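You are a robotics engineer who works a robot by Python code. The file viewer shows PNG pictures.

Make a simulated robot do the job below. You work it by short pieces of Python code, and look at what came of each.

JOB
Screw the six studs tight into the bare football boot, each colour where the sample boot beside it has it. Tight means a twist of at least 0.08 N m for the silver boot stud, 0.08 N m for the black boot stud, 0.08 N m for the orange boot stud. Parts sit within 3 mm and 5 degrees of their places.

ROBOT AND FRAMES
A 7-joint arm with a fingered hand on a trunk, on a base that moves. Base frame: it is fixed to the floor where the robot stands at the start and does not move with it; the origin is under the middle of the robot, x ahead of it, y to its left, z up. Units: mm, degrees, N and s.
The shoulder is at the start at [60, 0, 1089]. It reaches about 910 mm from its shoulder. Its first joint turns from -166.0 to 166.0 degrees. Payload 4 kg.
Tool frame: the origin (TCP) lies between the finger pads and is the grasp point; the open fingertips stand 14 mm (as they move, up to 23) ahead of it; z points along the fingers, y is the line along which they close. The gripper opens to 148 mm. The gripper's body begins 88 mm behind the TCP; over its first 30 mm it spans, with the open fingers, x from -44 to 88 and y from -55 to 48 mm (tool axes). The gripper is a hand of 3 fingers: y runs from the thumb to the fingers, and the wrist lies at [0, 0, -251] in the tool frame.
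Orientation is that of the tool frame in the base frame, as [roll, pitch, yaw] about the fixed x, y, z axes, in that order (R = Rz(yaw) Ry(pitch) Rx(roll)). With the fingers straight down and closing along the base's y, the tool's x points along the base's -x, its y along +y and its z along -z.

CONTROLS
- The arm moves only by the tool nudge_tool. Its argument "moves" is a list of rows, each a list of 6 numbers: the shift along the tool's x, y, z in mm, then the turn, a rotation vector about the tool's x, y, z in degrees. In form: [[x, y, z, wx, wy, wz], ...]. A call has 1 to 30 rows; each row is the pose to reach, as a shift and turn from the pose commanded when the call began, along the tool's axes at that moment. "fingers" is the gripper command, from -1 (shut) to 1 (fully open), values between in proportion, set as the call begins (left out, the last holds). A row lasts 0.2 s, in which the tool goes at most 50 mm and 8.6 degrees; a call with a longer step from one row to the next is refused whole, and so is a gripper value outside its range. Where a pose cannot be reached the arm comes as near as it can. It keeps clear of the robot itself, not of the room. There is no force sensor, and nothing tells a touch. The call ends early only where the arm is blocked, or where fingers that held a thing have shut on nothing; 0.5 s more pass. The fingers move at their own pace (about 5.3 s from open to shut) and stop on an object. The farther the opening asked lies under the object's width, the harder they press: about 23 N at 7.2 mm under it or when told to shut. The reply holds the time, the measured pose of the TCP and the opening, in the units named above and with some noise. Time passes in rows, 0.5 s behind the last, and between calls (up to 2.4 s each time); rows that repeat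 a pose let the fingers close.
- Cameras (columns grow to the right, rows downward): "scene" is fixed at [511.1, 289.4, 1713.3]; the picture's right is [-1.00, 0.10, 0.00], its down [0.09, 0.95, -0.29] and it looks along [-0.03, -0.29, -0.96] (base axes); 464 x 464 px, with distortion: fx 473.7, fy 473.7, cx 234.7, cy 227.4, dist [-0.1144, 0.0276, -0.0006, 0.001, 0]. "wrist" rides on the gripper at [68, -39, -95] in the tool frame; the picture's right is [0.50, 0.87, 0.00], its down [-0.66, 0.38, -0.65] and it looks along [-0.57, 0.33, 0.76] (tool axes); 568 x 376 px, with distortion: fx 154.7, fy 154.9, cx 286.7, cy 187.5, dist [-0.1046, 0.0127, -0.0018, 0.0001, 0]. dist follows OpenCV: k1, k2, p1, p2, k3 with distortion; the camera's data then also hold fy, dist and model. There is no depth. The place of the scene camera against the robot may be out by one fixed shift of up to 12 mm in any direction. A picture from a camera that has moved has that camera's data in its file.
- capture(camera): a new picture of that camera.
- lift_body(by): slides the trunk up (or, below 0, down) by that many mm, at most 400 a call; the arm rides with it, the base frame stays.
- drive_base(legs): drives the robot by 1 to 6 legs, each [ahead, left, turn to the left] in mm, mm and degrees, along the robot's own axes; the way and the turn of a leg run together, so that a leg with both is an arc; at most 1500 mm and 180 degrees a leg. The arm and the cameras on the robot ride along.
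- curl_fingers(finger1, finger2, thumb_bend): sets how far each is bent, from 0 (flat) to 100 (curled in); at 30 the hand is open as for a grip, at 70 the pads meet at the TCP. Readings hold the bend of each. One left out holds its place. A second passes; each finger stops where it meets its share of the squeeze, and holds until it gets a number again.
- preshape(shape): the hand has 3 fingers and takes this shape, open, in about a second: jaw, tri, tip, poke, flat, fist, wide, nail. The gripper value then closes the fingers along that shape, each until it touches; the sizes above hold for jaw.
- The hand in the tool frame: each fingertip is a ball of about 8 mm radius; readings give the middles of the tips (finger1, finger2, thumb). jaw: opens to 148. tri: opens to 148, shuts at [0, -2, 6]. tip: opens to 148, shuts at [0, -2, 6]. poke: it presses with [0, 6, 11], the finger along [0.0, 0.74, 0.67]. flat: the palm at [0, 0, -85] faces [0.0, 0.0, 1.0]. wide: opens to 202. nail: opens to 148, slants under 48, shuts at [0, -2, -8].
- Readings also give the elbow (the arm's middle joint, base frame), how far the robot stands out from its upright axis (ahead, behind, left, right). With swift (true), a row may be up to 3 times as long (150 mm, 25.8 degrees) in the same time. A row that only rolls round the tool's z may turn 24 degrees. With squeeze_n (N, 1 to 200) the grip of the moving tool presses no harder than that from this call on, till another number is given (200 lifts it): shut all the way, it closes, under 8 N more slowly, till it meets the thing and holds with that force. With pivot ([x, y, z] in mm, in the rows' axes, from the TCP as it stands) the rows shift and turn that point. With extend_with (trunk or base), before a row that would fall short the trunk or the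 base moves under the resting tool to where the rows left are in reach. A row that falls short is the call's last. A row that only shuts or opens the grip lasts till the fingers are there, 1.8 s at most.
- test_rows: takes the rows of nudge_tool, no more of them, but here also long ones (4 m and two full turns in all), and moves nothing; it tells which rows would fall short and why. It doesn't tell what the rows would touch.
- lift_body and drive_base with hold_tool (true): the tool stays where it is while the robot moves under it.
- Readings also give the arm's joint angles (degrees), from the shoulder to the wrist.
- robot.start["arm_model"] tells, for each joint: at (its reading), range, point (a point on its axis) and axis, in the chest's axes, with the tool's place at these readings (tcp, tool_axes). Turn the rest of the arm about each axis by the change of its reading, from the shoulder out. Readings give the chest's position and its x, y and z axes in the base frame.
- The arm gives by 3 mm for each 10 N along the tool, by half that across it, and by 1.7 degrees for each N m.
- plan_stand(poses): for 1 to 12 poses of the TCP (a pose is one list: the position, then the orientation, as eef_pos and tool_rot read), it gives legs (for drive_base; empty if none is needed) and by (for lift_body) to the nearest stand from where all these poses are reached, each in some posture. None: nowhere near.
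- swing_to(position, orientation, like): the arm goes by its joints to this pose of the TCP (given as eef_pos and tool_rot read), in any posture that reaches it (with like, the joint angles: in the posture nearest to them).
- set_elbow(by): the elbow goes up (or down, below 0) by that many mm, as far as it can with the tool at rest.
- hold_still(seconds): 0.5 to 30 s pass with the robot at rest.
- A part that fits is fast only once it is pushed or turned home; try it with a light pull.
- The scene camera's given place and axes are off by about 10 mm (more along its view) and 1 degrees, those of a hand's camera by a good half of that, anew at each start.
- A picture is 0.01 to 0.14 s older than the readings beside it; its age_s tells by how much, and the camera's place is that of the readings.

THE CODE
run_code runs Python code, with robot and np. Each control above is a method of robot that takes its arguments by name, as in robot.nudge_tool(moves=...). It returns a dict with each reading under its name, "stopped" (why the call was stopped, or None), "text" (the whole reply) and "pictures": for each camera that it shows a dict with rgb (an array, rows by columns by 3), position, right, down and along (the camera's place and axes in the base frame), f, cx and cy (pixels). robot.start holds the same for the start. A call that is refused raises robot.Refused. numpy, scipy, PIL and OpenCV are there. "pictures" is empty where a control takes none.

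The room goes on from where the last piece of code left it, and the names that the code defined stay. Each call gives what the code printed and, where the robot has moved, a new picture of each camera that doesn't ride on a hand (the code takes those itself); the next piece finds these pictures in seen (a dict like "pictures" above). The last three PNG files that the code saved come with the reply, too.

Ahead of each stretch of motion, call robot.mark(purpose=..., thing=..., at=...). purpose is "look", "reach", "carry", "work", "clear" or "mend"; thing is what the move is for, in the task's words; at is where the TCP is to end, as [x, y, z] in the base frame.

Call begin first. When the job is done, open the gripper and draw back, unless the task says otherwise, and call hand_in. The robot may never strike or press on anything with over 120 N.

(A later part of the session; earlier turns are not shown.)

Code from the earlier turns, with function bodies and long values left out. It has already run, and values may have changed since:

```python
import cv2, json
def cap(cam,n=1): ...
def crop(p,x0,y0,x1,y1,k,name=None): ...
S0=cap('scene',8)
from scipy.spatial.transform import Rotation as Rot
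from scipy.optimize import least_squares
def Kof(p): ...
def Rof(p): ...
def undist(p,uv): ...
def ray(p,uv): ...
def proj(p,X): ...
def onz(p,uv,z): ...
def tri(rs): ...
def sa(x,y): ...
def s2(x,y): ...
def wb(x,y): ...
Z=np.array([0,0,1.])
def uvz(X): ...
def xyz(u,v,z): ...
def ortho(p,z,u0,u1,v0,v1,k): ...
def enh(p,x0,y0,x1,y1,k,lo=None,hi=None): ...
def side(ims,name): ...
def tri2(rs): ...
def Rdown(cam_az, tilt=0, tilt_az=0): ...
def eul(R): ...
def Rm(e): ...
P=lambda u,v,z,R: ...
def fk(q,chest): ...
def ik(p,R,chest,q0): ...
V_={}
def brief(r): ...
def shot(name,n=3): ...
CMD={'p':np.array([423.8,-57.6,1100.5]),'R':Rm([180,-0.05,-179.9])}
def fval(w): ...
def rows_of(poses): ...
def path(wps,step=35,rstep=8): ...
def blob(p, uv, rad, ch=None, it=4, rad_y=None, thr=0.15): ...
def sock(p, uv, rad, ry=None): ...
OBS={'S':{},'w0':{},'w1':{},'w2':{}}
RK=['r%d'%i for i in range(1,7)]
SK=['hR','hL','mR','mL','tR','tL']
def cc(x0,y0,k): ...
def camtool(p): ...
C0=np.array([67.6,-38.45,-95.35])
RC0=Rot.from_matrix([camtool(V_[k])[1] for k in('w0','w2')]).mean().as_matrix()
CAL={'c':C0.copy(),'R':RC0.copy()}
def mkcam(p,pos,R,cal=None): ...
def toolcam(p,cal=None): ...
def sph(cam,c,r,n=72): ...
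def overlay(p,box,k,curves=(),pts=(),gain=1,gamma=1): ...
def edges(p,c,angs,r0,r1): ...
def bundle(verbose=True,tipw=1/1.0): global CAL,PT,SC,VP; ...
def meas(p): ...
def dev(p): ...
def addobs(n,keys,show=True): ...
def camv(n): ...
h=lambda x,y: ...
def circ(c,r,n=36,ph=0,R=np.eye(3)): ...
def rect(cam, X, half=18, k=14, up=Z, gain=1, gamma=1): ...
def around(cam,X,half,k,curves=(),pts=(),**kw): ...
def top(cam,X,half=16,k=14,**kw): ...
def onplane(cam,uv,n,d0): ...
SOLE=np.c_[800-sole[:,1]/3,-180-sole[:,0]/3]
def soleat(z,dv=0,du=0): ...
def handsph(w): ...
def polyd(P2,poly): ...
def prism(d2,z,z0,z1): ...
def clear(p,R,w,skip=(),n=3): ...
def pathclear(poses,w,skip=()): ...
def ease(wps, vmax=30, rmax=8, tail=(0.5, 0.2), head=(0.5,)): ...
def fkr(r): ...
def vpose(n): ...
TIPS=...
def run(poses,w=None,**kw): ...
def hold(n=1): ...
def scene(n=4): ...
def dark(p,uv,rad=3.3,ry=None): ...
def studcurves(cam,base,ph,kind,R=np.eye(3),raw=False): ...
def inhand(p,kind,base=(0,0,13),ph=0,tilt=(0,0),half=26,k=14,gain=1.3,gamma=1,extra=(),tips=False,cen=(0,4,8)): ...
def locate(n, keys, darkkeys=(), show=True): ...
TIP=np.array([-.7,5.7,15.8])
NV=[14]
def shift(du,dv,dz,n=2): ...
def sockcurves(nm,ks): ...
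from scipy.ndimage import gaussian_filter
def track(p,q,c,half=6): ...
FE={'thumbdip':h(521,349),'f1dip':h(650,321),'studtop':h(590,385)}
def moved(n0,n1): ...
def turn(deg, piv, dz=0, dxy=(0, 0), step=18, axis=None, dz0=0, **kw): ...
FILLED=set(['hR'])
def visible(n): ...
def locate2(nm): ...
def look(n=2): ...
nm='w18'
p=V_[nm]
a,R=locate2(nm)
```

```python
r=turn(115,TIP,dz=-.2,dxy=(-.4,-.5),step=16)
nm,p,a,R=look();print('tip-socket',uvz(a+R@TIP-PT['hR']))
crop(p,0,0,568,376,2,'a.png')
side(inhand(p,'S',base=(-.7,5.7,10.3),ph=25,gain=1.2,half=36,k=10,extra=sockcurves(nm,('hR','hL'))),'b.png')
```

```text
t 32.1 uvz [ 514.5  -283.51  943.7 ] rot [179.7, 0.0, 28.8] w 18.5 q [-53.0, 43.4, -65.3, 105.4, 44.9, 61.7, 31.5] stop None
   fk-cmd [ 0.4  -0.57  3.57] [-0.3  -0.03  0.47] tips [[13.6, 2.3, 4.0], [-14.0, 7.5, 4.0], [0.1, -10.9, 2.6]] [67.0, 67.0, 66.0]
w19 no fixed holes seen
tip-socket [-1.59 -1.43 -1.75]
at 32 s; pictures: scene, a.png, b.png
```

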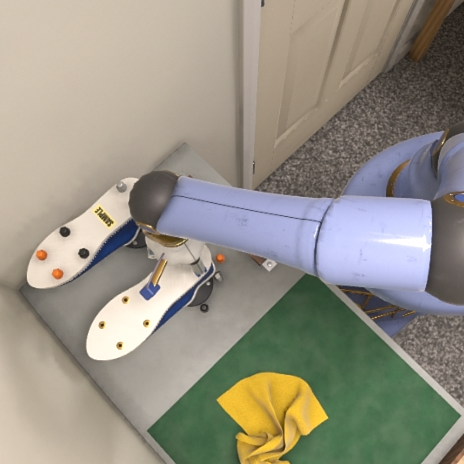

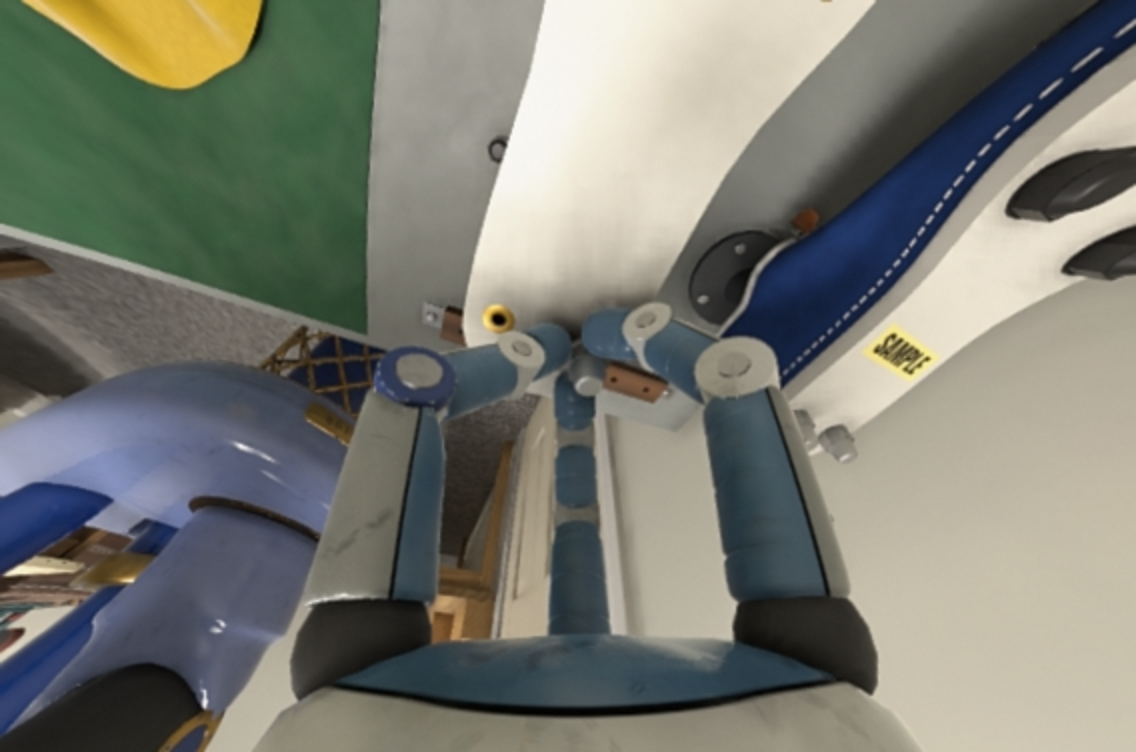

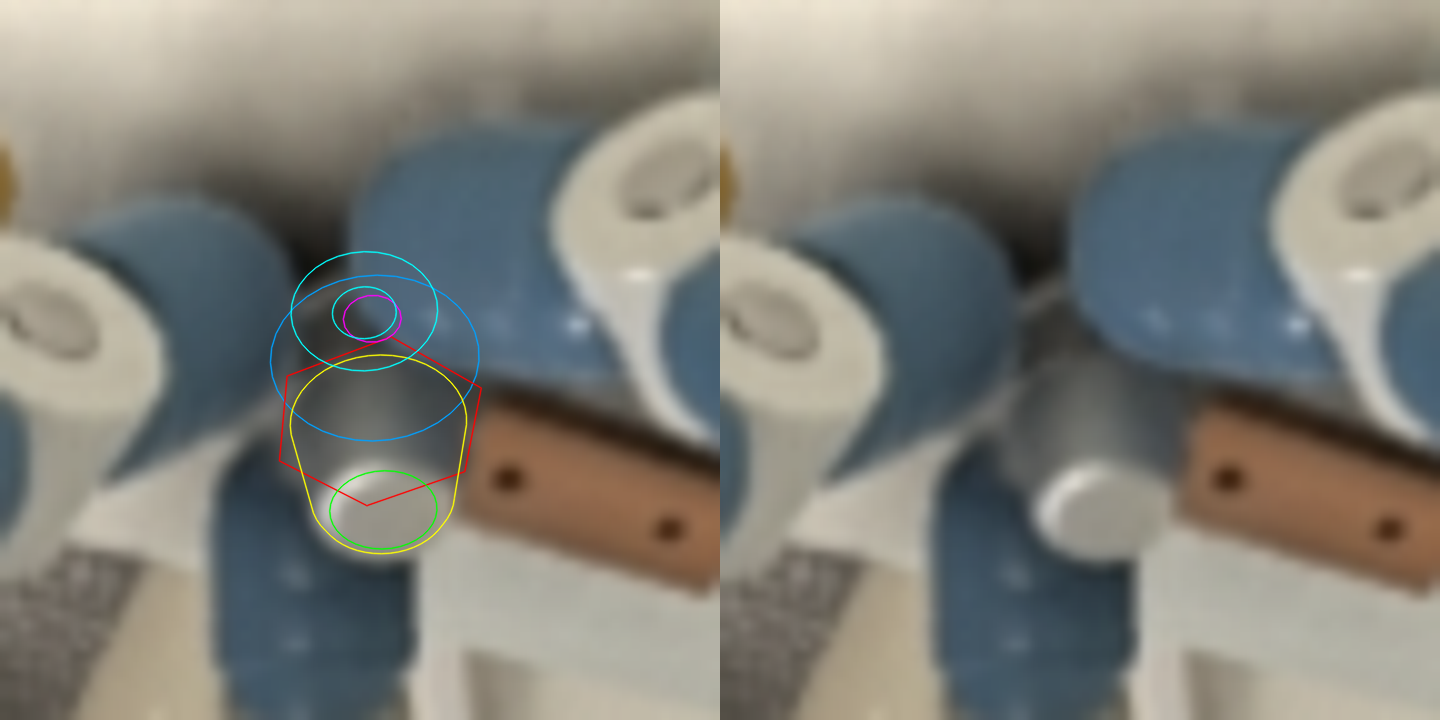

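```python
a,R=locate(nm,['r1','r2'],['hL']);print('tip-socket',uvz(a+R@TIP-PT['hR']))
def visible(n):
    p=V_[n];a,R=vpose(n);cam=mkcam(p,a,R);out=[]
    ws=[2*(np.hypot(*t[:2])-8) for t in p['r']['fingertips']];S,names=handsph(ws);S=S[[x!='cam' for x in names]];C=a+S[:,:3]@R.T
    for k in RK+SK:
        if k in FILLED: continue
        d=PT[k]-cam['position'];L=np.linalg.norm(d);d/=L
        if d@cam['along']<.55: continue
        c=proj(cam,PT[k])[0]
        if np.linalg.norm(c-[286.7,187.5])>172 or c[1]>312: continue
        q=C-cam['position'];m=q@d>0
        if (np.linalg.norm(np.cross(q,d),axis=1)-S[:,3]-(q@d)*(5/L))[m].min()<0: continue
        if k in RK:
            X=uvz(cam['position']+np.outer(np.linspace(0,L,60),d))
            if min(prism(polyd(X[:,:2]-o,SOLE),X[:,2],835,930).min() for o in(np.zeros(2),np.array([-4.2,-165])))<2: continue
        out.append(k)
    return out
print(visible(nm))
cam=camv(nm);print('O2',uvz(onz(cam,h(805,222),787)));rect(cam,onz(cam,h(805,222),787),35,10,gain=1.5).save('c.png')
e=uvz(a+R@TIP-PT['hR'])
r=turn(135,TIP,dz=-.2,dxy=-.7*e[:2],step=17)
nm,p,a,R=look();print('tip-socket',uvz(a+R@TIP-PT['hR']))
crop(p,0,0,568,376,2,'a.png')
side(inhand(p,'S',base=(-.7,5.7,10.3),ph=25,gain=1.2,half=36,k=10,extra=sockcurves(nm,('hR','hL'))),'b.png')
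```

```text
locate {'r1': 0.02, 'r2': 0.07, 'hL': 0.04} pose-cmd [0.99 1.1  2.77] [-0.31 -0.16  1.87]
tip-socket [-0.78 -0.28 -1.81]
['hL']
O2 [ 601.09 -450.14  787.  ]
view elevation 51.7
t 34.0 uvz [ 516.7  -293.15  942.7 ] rot [179.7, 0.3, -106.4] w 19.1 q [-57.0, 63.0, -84.6, 103.5, 64.7, 79.6, 153.7] stop None
   fk-cmd [0.49 0.53 2.49] [ 0.4  -0.09  0.27] tips [[13.7, 4.0, 3.9], [-13.4, 6.5, 4.4], [0.1, -10.9, 2.6]] [67.0, 67.0, 66.0]
w20 locate {'r3': 0.04, 'r4': 0.07, 'r5': 0.01, 'r6': 0.19, 'hL': 0.09} pose-cmd [0.96 1.3  2.85] [ 0.23 -0.33  1.18]
tip-socket [-0.51  0.27 -1.95]
at 34 s; pictures: scene, c.png, a.png, b.png
```

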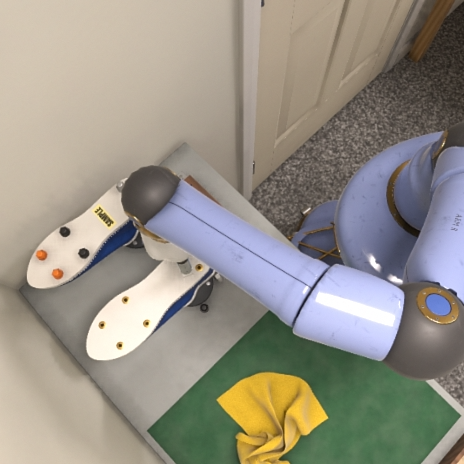

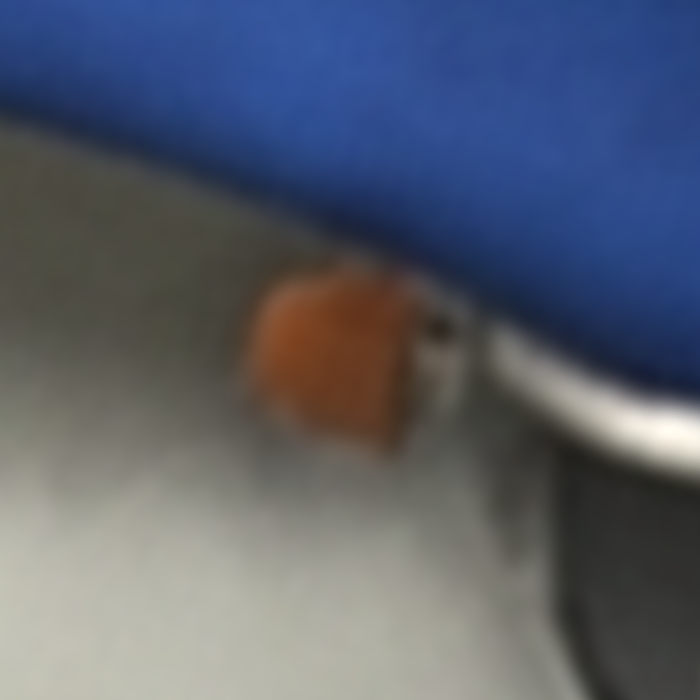

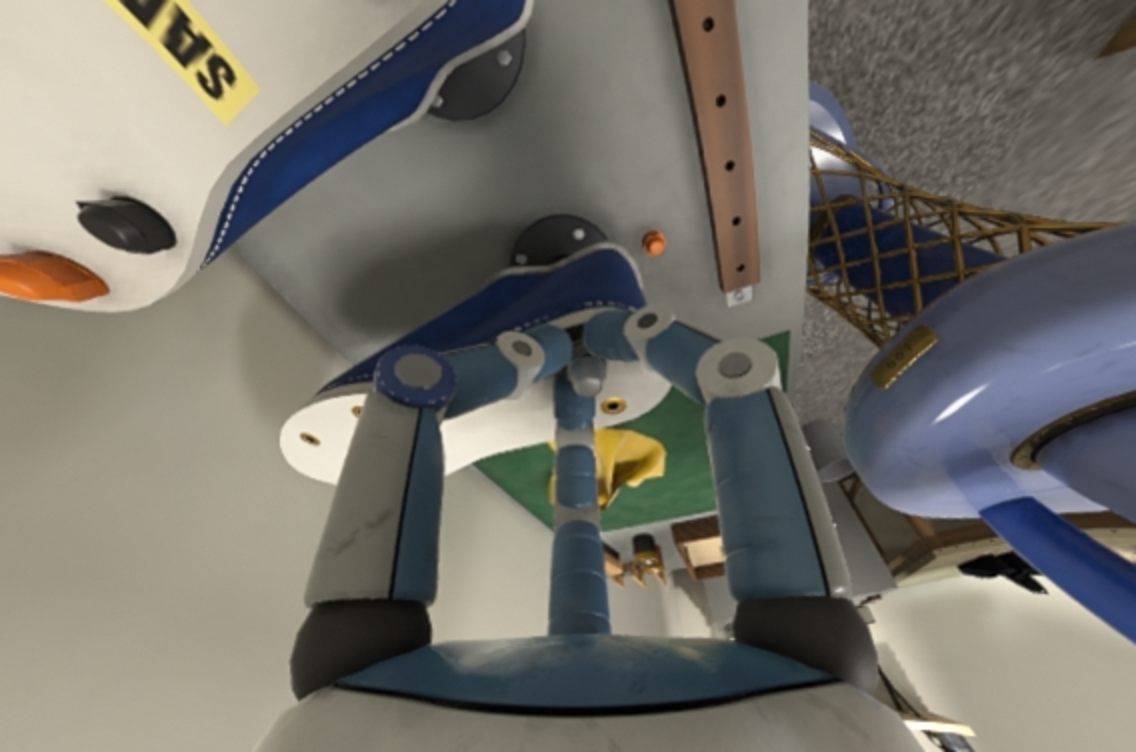

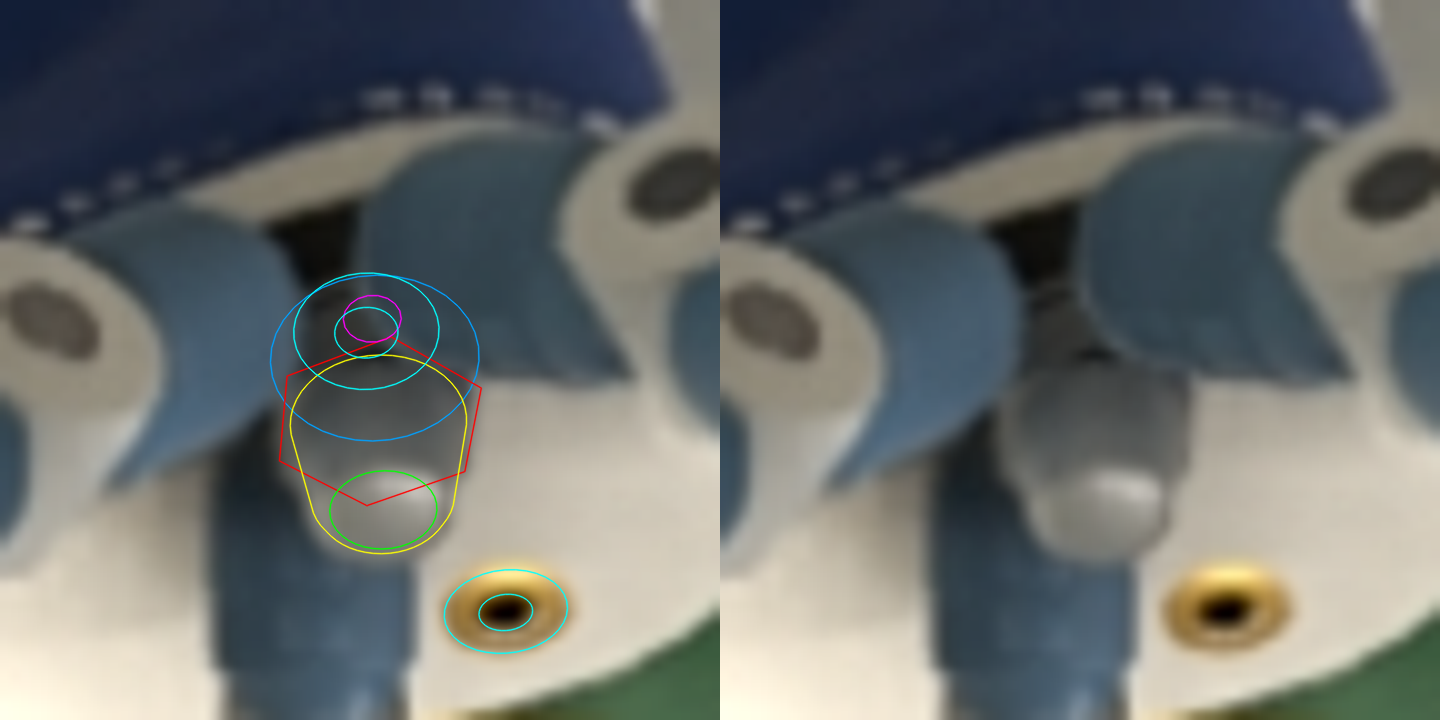

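```python
import inspect
def bundle(verbose=True,tipw=.5):
    global CAL,SC,PT,VP
    from scipy.sparse import lil_matrix
    views=[n for n in OBS if n!='S' and OBS[n]];cnt={}
    for n in OBS:
        for k in OBS[n]:cnt[k]=cnt.get(k,0)+1
    pts=[k for k in cnt if cnt[k]>=2];vp={n:vpose(n) for n in views}
    ini={k:tri([ray(SC if n=='S' else mkcam(V_[n],*vp[n]),OBS[n][k]) for n in OBS if k in OBS[n]])[0] for k in pts}
    tn=[(n,i,np.c_[undist(V_[n],e),np.ones(len(e))]) for n,i,e in TIPS]
    def unpack(x):
        cal={'c':C0+x[:3],'R':Rot.from_rotvec(x[3:6],degrees=True).as_matrix()@RC0}
        sc=dict(S0);sc['position']=S0['position']+x[6:9];sc['right'],sc['down'],sc['along']=(Rot.from_rotvec(x[9:12],degrees=True).as_matrix()@Rof(S0)).T
        d=x[15:15+6*len(views)].reshape(-1,6);X=x[15+6*len(views):].reshape(-1,3);Rs=Rot.from_rotvec(d[:,3:],degrees=True).as_matrix()
        po={n:(vp[n][0]+d[i,:3],Rs[i]@vp[n][1]) for i,n in enumerate(views)}
        return cal,sc,d,{k:ini[k]+X[i] for i,k in enumerate(pts)},po
    def f(x,rep=False):
        cal,sc,d,X,po=unpack(x);res=[x[:3]/4,x[3:6]/0.5,x[6:9]/12,x[9:12]/1,(d/[.6,.6,.6,.15,.15,.6]).ravel()]
        for n in ['S']+views:
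            ks=[k for k in OBS[n] if k in X]
            if not ks: continue
            cam=sc if n=='S' else mkcam(V_[n],*po[n],cal)
            e=proj(cam,[X[k] for k in ks])-np.array([OBS[n][k] for k in ks])
            if rep:print(n,'rms',np.sqrt((e**2).mean()).round(2),'' if n=='S' else d[views.index(n)])
            res.append((e/np.array([0.15 if k in RK+SK else 0.5 for k in ks])[:,None]).ravel())
        res.append([(X[k][2]-795-x[13])/0.1 for k in RK]);res.append([(X[k][2]-930-x[14])/0.1 for k in SK])
        for n,i,dn in tn:
            dd=dn@cal['R'].T;dd/=np.linalg.norm(dd,axis=1)[:,None]
            res.append((np.linalg.norm(np.cross(np.array(V_[n]['r']['fingertips'][i])-cal['c'],dd),axis=1)-8-x[12])*tipw)
        return np.concatenate(res)
    s=least_squares(f,np.zeros(15+6*len(views)+3*len(pts)),loss='soft_l1',f_scale=2,max_nfev=25)
    CAL,SC,d,PT,po=unpack(s.x);VP.update(po);sd=np.sqrt(np.diag(np.linalg.inv(s.jac.T@s.jac)))
    if verbose:f(s.x,True)
    print('cal',s.x[:15]);print('sd ',sd[:15])
    for i,k in enumerate(pts):print(k,uvz(PT[k]),sd[15+6*len(views)+3*i:][:3])
bundle()
ims=[]
for n in('w17','w18','w19','w20'):
    cam=camv(n);a,R=VP[n];print(n,uvz(a),'tip',uvz(a+R@TIP-PT['hR']))
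    ims.append(around(cam,PT['hR']+13*Z,18,12,studcurves(cam,PT['hR']+4*Z,0,'S')[2:],gain=1.4))
side(ims,'a.png')
```

```text
S rms 0.18 
w0 rms 0.06 [-0.17  0.03  0.14  0.1   0.03 -0.03]
w1 rms 0.16 [ 0.55  0.35  0.02  0.09 -0.03 -0.02]
w2 rms 0.2 [ 0.02  0.65 -0.77  0.09  0.06 -0.12]
w3 rms 0.12 [-0.15 -0.97  0.1  -0.07  0.02 -0.17]
w4 rms 0.22 [ 0.27 -0.26 -0.36  0.01 -0.01  0.37]
w5 rms 0.04 [ 0.46  0.03  0.4  -0.    0.02 -0.12]
w7 rms 0.28 [ 0.17 -1.9   0.21 -0.18 -0.03 -0.36]
w8 rms 0.19 [-0.52  0.12  0.75 -0.04 -0.04  0.23]
w9 rms 0.0 [ 0.06 -0.06  0.01  0.   -0.   -0.07]
w13 rms 0.04 [-0.83 -0.37 -0.05 -0.02  0.08 -0.78]
w14 rms 0.02 [ 0.57 -0.19  0.32 -0.02 -0.02 -0.15]
w15 rms 0.03 [-0.02 -0.22 -0.06  0.04  0.01 -0.1 ]
w16 rms 0.03 [ 0.01  0.13  0.06  0.03 -0.07 -0.1 ]
w17 rms 0.04 [-0.23  0.46 -0.45  0.05  0.   -0.09]
w18 rms 0.04 [-0.3   0.33 -0.39 -0.03 -0.1   0.53]
w19 rms 0.03 [ 0.07  0.38 -0.13  0.04 -0.06  1.29]
w20 rms 0.06 [-0.03  0.54  0.15  0.04 -0.18  0.82]
cal [-2.27 -0.12  2.8  -0.55 -0.21  0.38 -3.45  6.27 -0.72  0.16 -1.01 -1.84  0.6  -3.25  0.28]
sd  [0.34 0.34 0.65 0.08 0.07 0.16 2.2  1.82 2.42 0.12 0.15 0.14 0.24 0.7  0.66]
r1 [ 394.74 -417.23  791.75] [0.46 0.33 0.71]
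r2 [ 395.77 -377.18  791.77] [0.39 0.28 0.7 ]
r3 [ 396.73 -337.26  791.73] [0.33 0.26 0.7 ]
r4 [ 397.69 -297.23  791.68] [0.3  0.26 0.7 ]
r5 [ 398.65 -257.21  791.74] [0.3  0.28 0.7 ]
hR [ 514.97 -289.08  930.28] [0.29 0.33 0.66]
hL [ 515.97 -251.07  930.32] [0.26 0.28 0.65]
mR [ 641.03 -300.11  930.28] [0.52 0.55 0.66]
mL [ 642.45 -246.22  930.26] [0.49 0.55 0.66]
tR [ 696.8  -297.29  930.28] [0.65 0.66 0.67]
tL [ 698.39 -251.24  930.28] [0.64 0.67 0.67]
S1 [ 442.65 -378.91  802.01] [0.75 0.58 1.49]
S2 [ 370.6  -288.51  802.82] [0.44 0.43 0.9 ]
O1 [ 461.91 -263.18  797.17] [0.46 0.9  1.1 ]
corner [ 329.1  -504.24  776.41] [0.96 0.88 1.48]
kLF [ 384.62 -196.82  790.72] [0.49 0.58 1.33]
r6 [ 399.59 -217.21  791.81] [0.32 0.32 0.71]
kLB [ 416.19 -197.45  790.54] [0.54 0.67 1.27]
w17 [ 515.95 -294.55  943.98] tip [ 0.23  0.2  -2.11]
w18 [ 510.   -289.48  943.69] tip [ 0.78  0.54 -2.36]
w19 [ 515.61 -283.99  944.01] tip [-0.84 -0.54 -2.04]
w20 [ 517.36 -293.49  943.65] tip [-0.33  0.69 -2.41]
at 34 s; pictures: a.png
```

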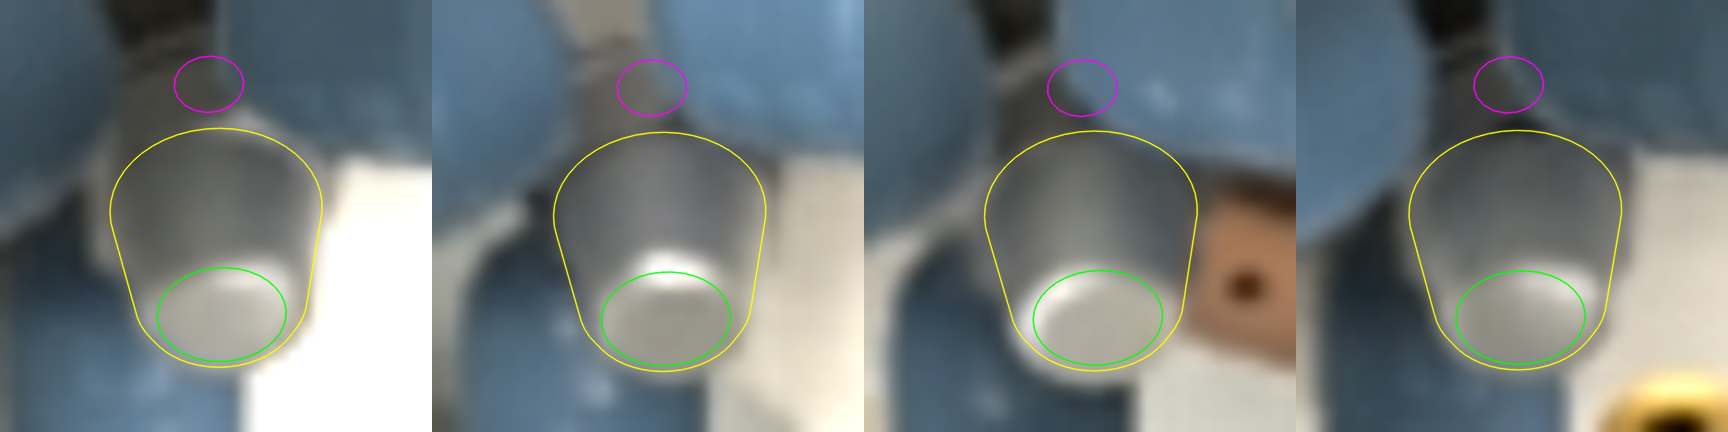

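```python
r=run(shift(0,0,6,4))
nm,p,a,R=look();print('tip-socket',uvz(a+R@TIP-PT['hR']));moved('w20',nm)
ims=[]
for n in('w20',nm):
    cam=camv(n);ims.append(around(cam,PT['hR']+13*Z,30,12,studcurves(cam,PT['hR']+4*Z,0,'S')[2:],gain=1.4))
side(ims,'a.png')
```

```text
t 35.3 uvz [ 517.58 -293.97  946.9 ] rot [179.9, 0.1, -106.3] w 18.7 q [-57.2, 62.6, -84.9, 103.4, 64.3, 79.7, 153.9] stop None
   meas-cmd [ 1.05  0.55 -0.22] fk-cmd [1.05 1.05 0.95] [ 0.29 -0.14  0.29] tips [[13.7, 4.0, 3.9], [-14.1, 5.4, 4.2], [0.1, -10.9, 2.6]] chest [76.4, 48.6, 1090.2]
w21 locate {'r3': 0.03, 'r4': 0.03, 'r5': 0.04, 'r6': 0.07, 'hL': 0.03} pose-cmd [1.57 0.53 0.07] [ 0.2  -0.15  0.17]
tip-socket [0.46 0.21 1.12]
moved {'thumbdip': [0.0, -0.13, 0.99], 'f1dip': [-0.1, -0.1, 0.99], 'studtop': [-0.17, -0.43, 0.95]}
at 35 s; pictures: scene, a.png
```

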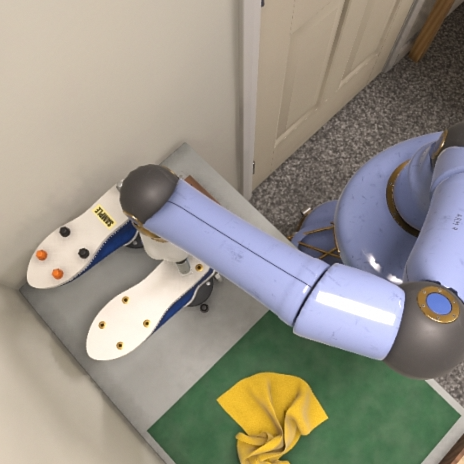

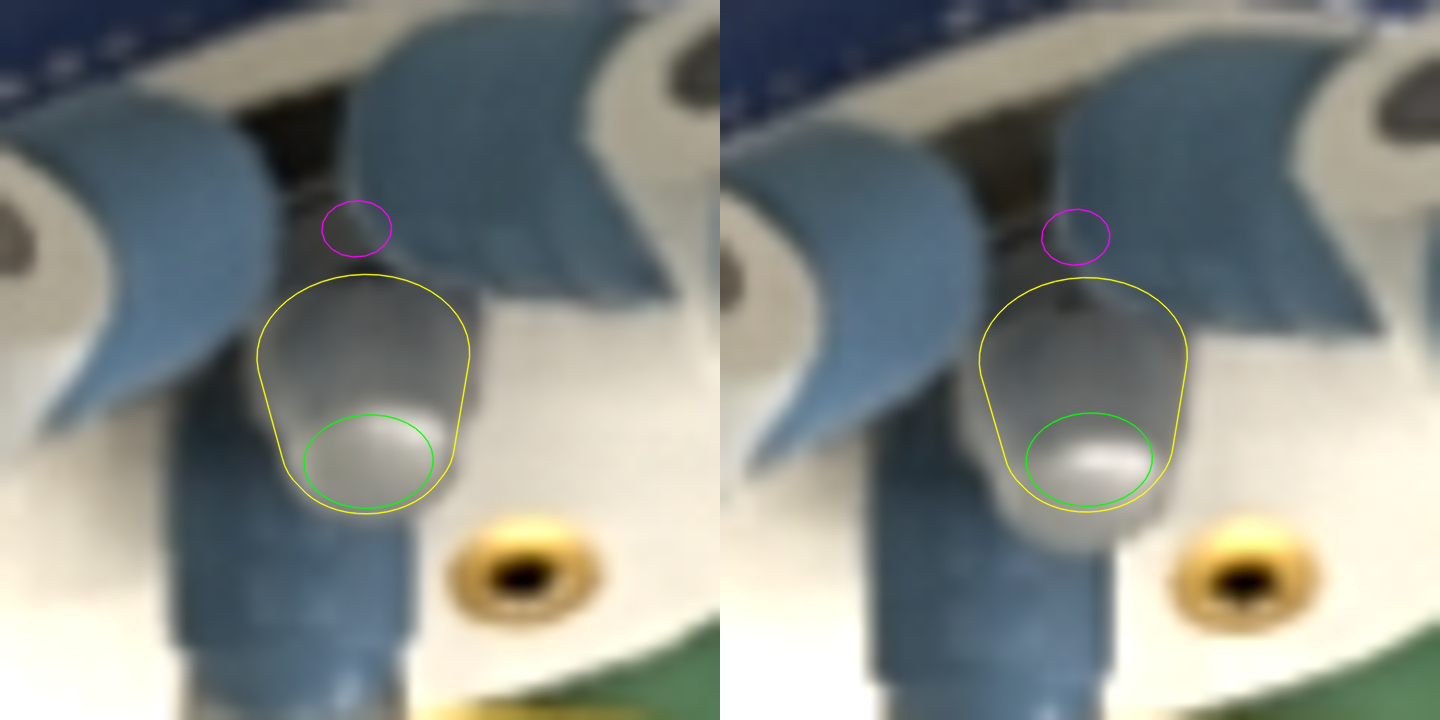

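```python
robot.mark(purpose='mend',thing='silver boot stud',at=list(CMD['p']-3*Z))
TIP=np.array([-.7,4.9,15.4])
a,R=VP[nm];e=uvz(a+R@TIP-PT['hR']);print(e)
r=run(shift(-e[0],-e[1],-3.8,3))
nm,p,a,R=look();print('tip-socket',uvz(a+R@TIP-PT['hR']));moved('w21',nm)
def two(n0,n1,X,hgt,kind,ph=0,half=30,k=12,gain=1.3,all_=False):
    return [around(camv(n),X+13*Z,half,k,studcurves(camv(n),X+hgt*Z,ph,kind)[0 if all_ else 2:],gain=gain) for n in(n0,n1)]
side(two('w20',nm,PT['hR'],4,'S'),'a.png')
```

```text
[ 0.92 -0.45  1.52]
t 36.2 uvz [ 516.56 -293.17  944.2 ] rot [179.9, 0.2, -106.3] w 18.6 q [-57.1, 62.7, -84.6, 103.9, 64.5, 79.3, 153.5] stop None
   meas-cmd [0.95 0.9  0.88] fk-cmd [0.07 0.71 1.47] [ 0.33 -0.1   0.27] tips [[13.7, 4.0, 3.9], [-14.9, 6.9, 5.5], [0.1, -10.9, 2.6]] chest [76.3, 49.0, 1090.3]
w22 locate {'r3': 0.03, 'r4': 0.02, 'r5': 0.09, 'r6': 0.08, 'tR': 0.01, 'hL': 0.02} pose-cmd [1.46 0.69 0.72] [ 0.17 -0.18  0.22]
tip-socket [-0.1   0.15 -1.64]
moved {'thumbdip': [0.0, 0.0, 1.0], 'f1dip': [-0.43, 0.1, 0.99], 'studtop': [-0.03, 0.4, 0.95]}
at 36 s; pictures: scene, a.png
```

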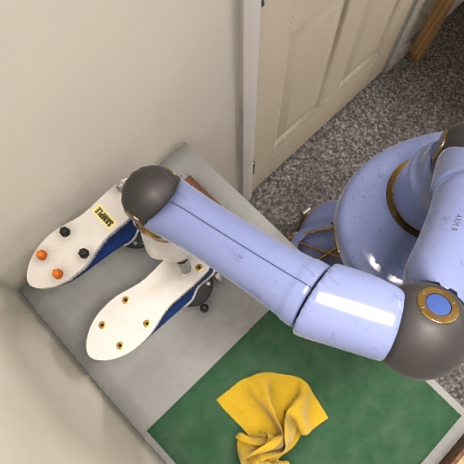

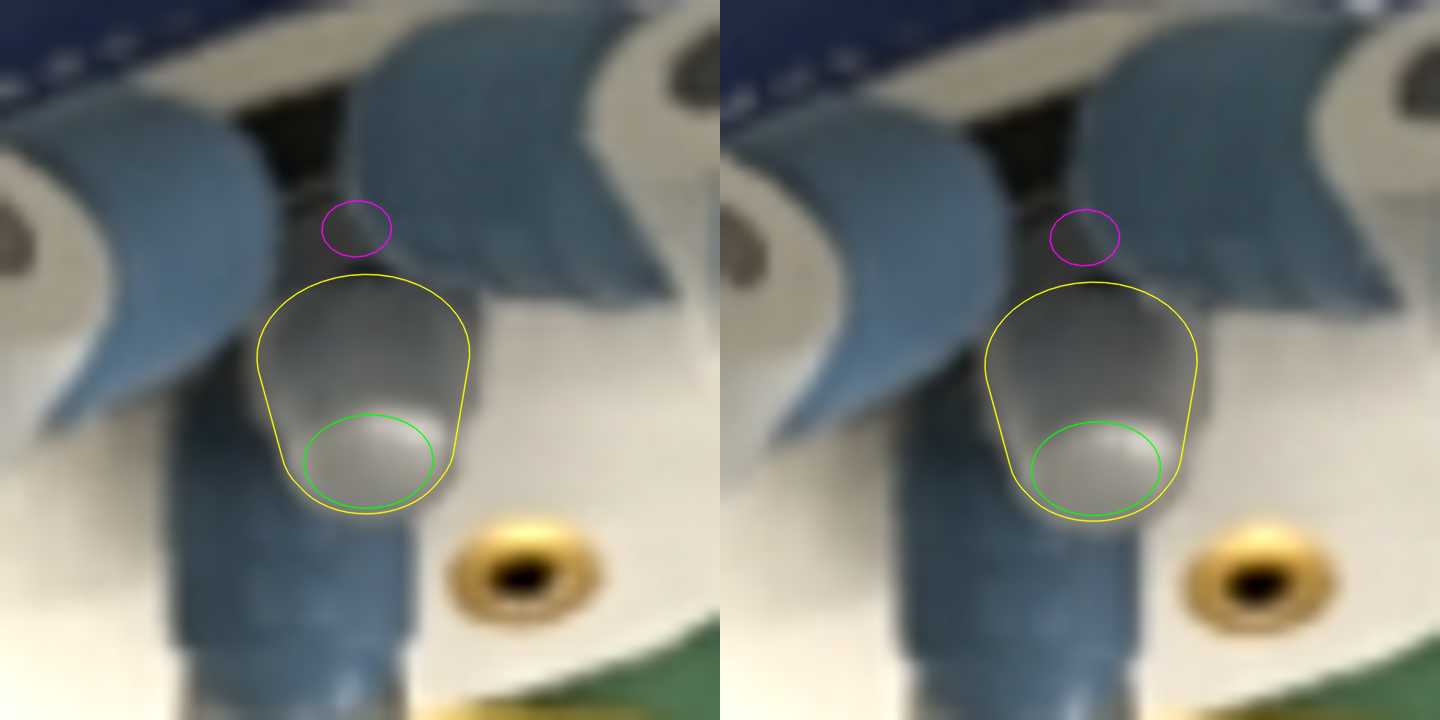

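```python
r=run(hold(2),w=22)
n0=nm;nm,p,a,R=look();moved(n0,nm)
side(two(n0,nm,PT['hR'],4,'S',all_=True),'a.png')
```

```text
t 36.9 uvz [ 515.84 -293.75  943.5 ] rot [179.9, 0.3, -106.4] w 22.1 q [-57.1, 62.7, -84.6, 103.9, 64.5, 79.2, 153.5] stop None
   meas-cmd [0.23 0.32 0.18] fk-cmd [-0.23 -0.22  1.38] [ 0.25 -0.12  0.24] tips [[15.2, 4.1, 4.1], [-15.3, 6.6, 5.2], [-0.4, -12.9, 3.6]] chest [76.3, 48.6, 1090.2]
w23 locate {'r3': 0.02, 'r4': 0.03, 'r5': 0.05, 'r6': 0.03, 'hL': 0.01} pose-cmd [ 0.71 -0.01  0.73] [ 0.24 -0.26  0.13]
moved {'thumbdip': [-1.8, -0.73, 0.98], 'f1dip': [1.23, -0.8, 0.99], 'studtop': [-0.73, 0.74, 0.98]}
at 37 s; pictures: scene, a.png
```

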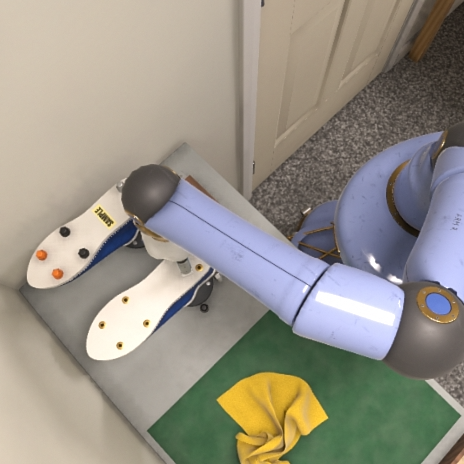

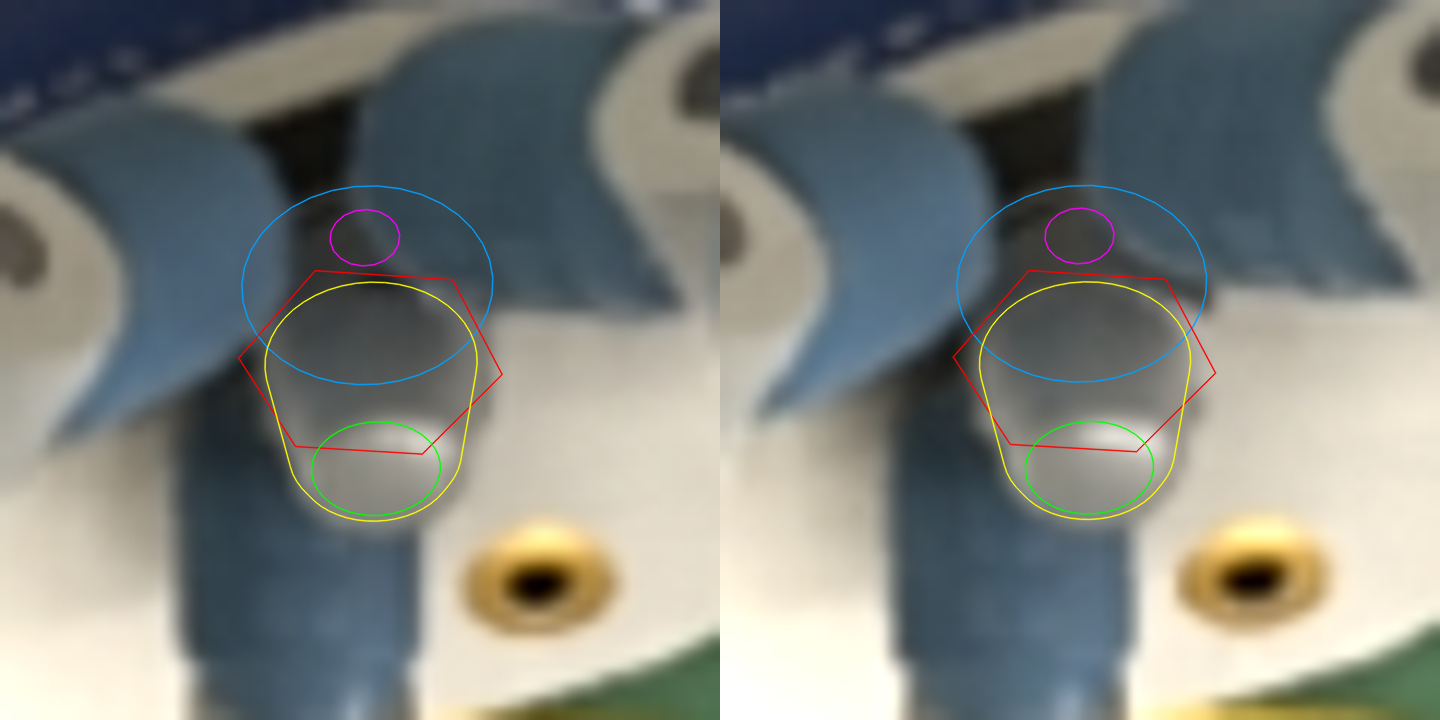

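```python
r=run(shift(0,0,1.0,2),w=33);print(r['bend'])
n0=nm;nm,p,a,R=look();moved(n0,nm)
side(two(n0,nm,PT['hR'],4,'S',ph=40,all_=True)+[rect(camv(nm),PT['hR']+11*Z,18,16,gain=1.6,gamma=.8)],'a.png')
```

```text
t 38.0 uvz [ 514.91 -294.29  944.4 ] rot [179.9, 0.3, -106.4] w 35.9 q [-57.2, 62.6, -84.8, 103.9, 64.4, 79.3, 153.6] stop None
   meas-cmd [-0.7  -0.21  0.08] fk-cmd [-0.3  -0.12  2.08] [ 0.2  -0.17  0.18] tips [[21.5, 15.2, 6.0], [-22.9, 14.4, 6.2], [0.0, -24.0, 5.7]] chest [76.3, 48.5, 1090.3]
[60.0, 59.0, 61.0]
w24 locate {'r3': 0.02, 'r4': 0.07, 'r5': 0.01, 'r6': 0.03, 'hL': 0.02} pose-cmd [ 0.42 -0.    1.05] [ 0.29 -0.25  0.15]
moved {'thumbdip': [5.62, 1.53, 0.44], 'f1dip': [4.23, -4.17, 0.67], 'studtop': [-1.1, -2.23, 0.88]}
view elevation 50.0
at 38 s; pictures: scene
```

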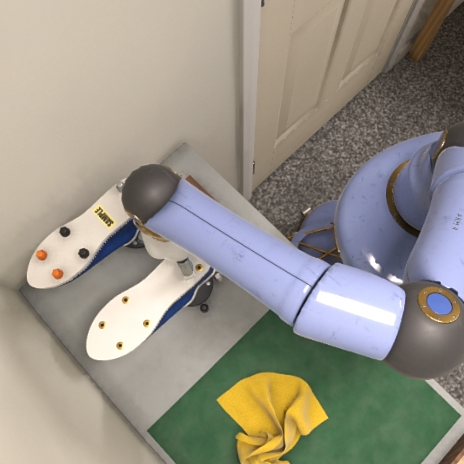

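```python
side(two(n0,nm,PT['hR'],4,'S',ph=40,all_=True,half=24)+[rect(camv(nm),PT['hR']+11*Z,18,16,gain=1.6,gamma=.8)],'b.png')
```

```text
view elevation 50.0
at 38 s; pictures: b.png
```

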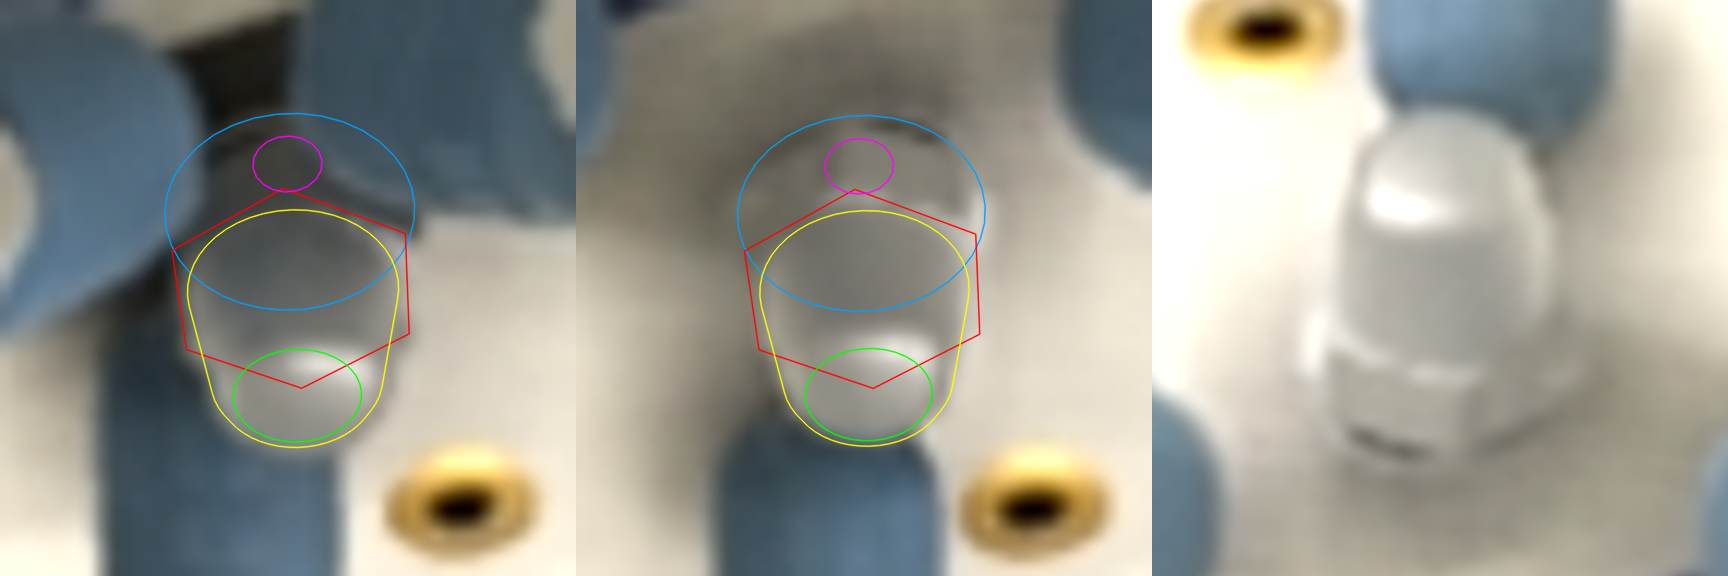

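```python
a,R=VP[nm];e=uvz(PT['hR']-a);print(e)
r=turn(-180,(0,0,0),dz0=1.5,dz=1.0,dxy=e[:2],step=22.5)
n0=nm;nm,p,a,R=look();print('tcp-socket',uvz(a-PT['hR']))
side(two(n0,nm,PT['hR'],4,'S',ph=47,all_=True,half=24,gain=1.1)+[rect(camv(nm),PT['hR']+11*Z,18,16,gain=1.2)],'a.png')
```

```text
[ -1.06   4.99 -15.08]
refused row 1 steps farther than a row can; nothing moved
Traceback (most recent call last):
  File "code50", line 3, in <module>
    r=turn(-180,(0,0,0),dz0=1.5,dz=1.0,dxy=e[:2],step=22.5)
  File "code40", line 9, in turn
    try: r=robot.nudge_tool(moves=rows,pivot=[float(t) for t in piv],**kw)
           ~~~~~~~~~~~~~~~~^^^^^^^^^^^^^^^^^^^^^^^^^^^^^^^^^^^^^^^^^^^^^^^
Refused: row 1 steps farther than a row can; nothing moved
at 38 s; pictures: scene
```

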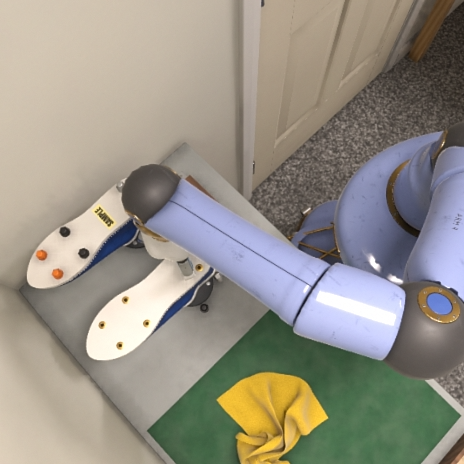

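```python
def turn(deg,piv=(0,0,0),dz=0,dxy=(0,0),step=20,axis=None,dz0=0,end=(0,0,0),**kw):
    # clockwise (seen from above) about an axis through the tool point piv, easing in and out
    A=abs(deg)
    if A>40 and step>8.4:
        n=int(np.ceil((A-24)/step));st=np.r_[8,8,np.full(n,(A-24)/n),8]
    else: n=max(2,int(np.ceil(A/min(step,8.4))));st=np.full(n,A/n)
    p0,R0=CMD['p'].copy(),CMD['R'].copy();piv=np.array(piv,float);c=p0+R0@piv;poses=[];rows=[]
    ax=np.array([0,0,1.]) if axis is None else R0.T@axis
    for i,f in enumerate(np.cumsum(st)/A):
        g=min(1,(i+1)/2);R=R0@Rot.from_rotvec(ax*deg*f,degrees=True).as_matrix();d=xyz(dxy[0]*g,dxy[1]*g,dz*f+dz0*g)
        if i==len(st)-1:d=d+xyz(*end)
        poses.append((c+d-R@piv,R));rows.append([float(t) for t in np.r_[R0.T@d,ax*deg*f]])
    if np.any(piv):kw['pivot']=[float(t) for t in piv]
    r=robot.nudge_tool(moves=rows,**kw)
    CMD['p'],CMD['R']=poses[-1];r['cmd']=(CMD['p'].copy(),CMD['R'].copy());r.pop('pictures',None);brief(r);a,R=fkr(r)
    print('   fk-cmd',uvz(a-CMD['p']),uvz(Rot.from_matrix(R@CMD['R'].T).as_rotvec(degrees=True)),'tips',r['fingertips'],r['bend'])
    if r['stopped']:print(r['text'])
    return r
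r=turn(-200,dz0=2.5,dxy=e[:2],step=23)
n0=nm;nm,p,a,R=look();print('tcp-socket',uvz(a-PT['hR']))
side(two(n0,nm,PT['hR'],4,'S',ph=47,all_=True,half=24,gain=1.1)+[rect(camv(nm),PT['hR']+11*Z,18,16,gain=1.2)],'a.png')
```

```text
t 40.7 uvz [ 515.9  -287.55  946.1 ] rot [-179.8, 0.0, 93.6] w 33.9 q [-43.8, 35.2, -50.8, 104.4, 32.6, 56.3, -24.3] stop None
   fk-cmd [1.34 0.41 0.76] [ 0.11 -0.02  0.23] tips [[21.6, 12.3, 5.7], [-21.9, 11.2, 6.8], [0.0, -24.6, 6.0]] [61.0, 61.0, 60.0]
w25 locate {'r3': 0.02, 'r4': 0.07, 'r5': 0.08, 'r6': 0.15, 'mR': 0.04, 'hL': 0.04} pose-cmd [ 1.19  0.78 -0.24] [ 0.15 -0.04  0.19]
tcp-socket [ 0.77  0.78 16.3 ]
view elevation 52.1
at 41 s; pictures: scene, a.png
```

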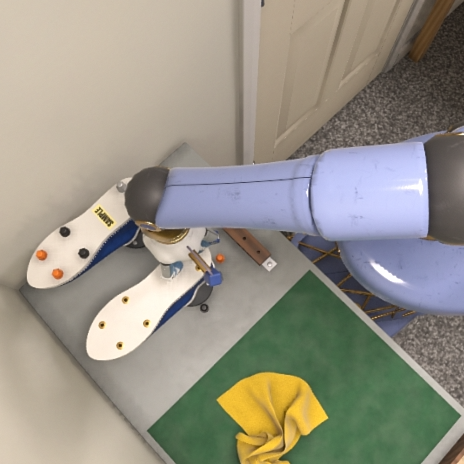

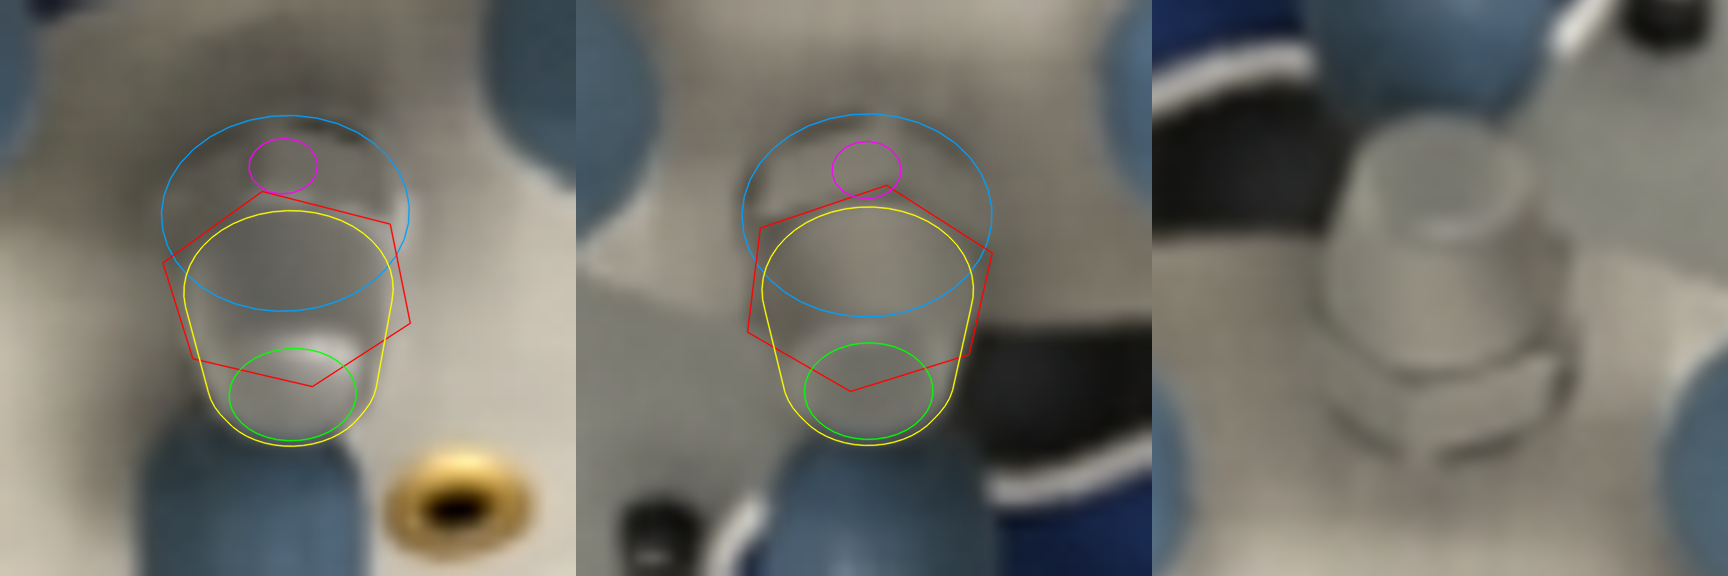

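```python
r=turn(-143,dz0=.3,dxy=(-.6,-.6),step=23)
n0=nm;nm,p,a,R=look();print('tcp-socket',uvz(a-PT['hR']))
def camaz(R): c=uvz(R@np.array([.866,-.5,0]));return np.degrees(np.arctan2(c[1],c[0]))%360
print(camaz(R))
side(two(n0,nm,PT['hR'],3.5,'S',ph=48,all_=True,half=24,gain=1.1)+[rect(camv(nm),PT['hR']+11*Z,18,16,gain=1.2)],'b.png')
```

```text
t 42.8 uvz [ 514.96 -289.22  946.2 ] rot [179.9, -0.1, -123.5] w 33.9 q [-19.9, 26.6, -18.0, 104.5, 10.2, 50.7, -149.4] stop None
   fk-cmd [0.49 1.06 0.47] [0.07 0.22 0.32] tips [[21.6, 12.3, 5.7], [-21.9, 11.2, 6.8], [0.0, -24.6, 6.0]] [61.0, 61.0, 60.0]
w26 locate {'r3': 0.02, 'r4': 0.01, 'r5': 0.0, 'r6': 0.03, 'mL': 0.04, 'hL': 0.03} pose-cmd [ 1.31  0.91 -0.32] [ 0.06  0.17 -0.81]
tcp-socket [ 0.29  0.31 16.52]
227.19378742174743
view elevation 52.5
at 43 s; pictures: scene, b.png
```

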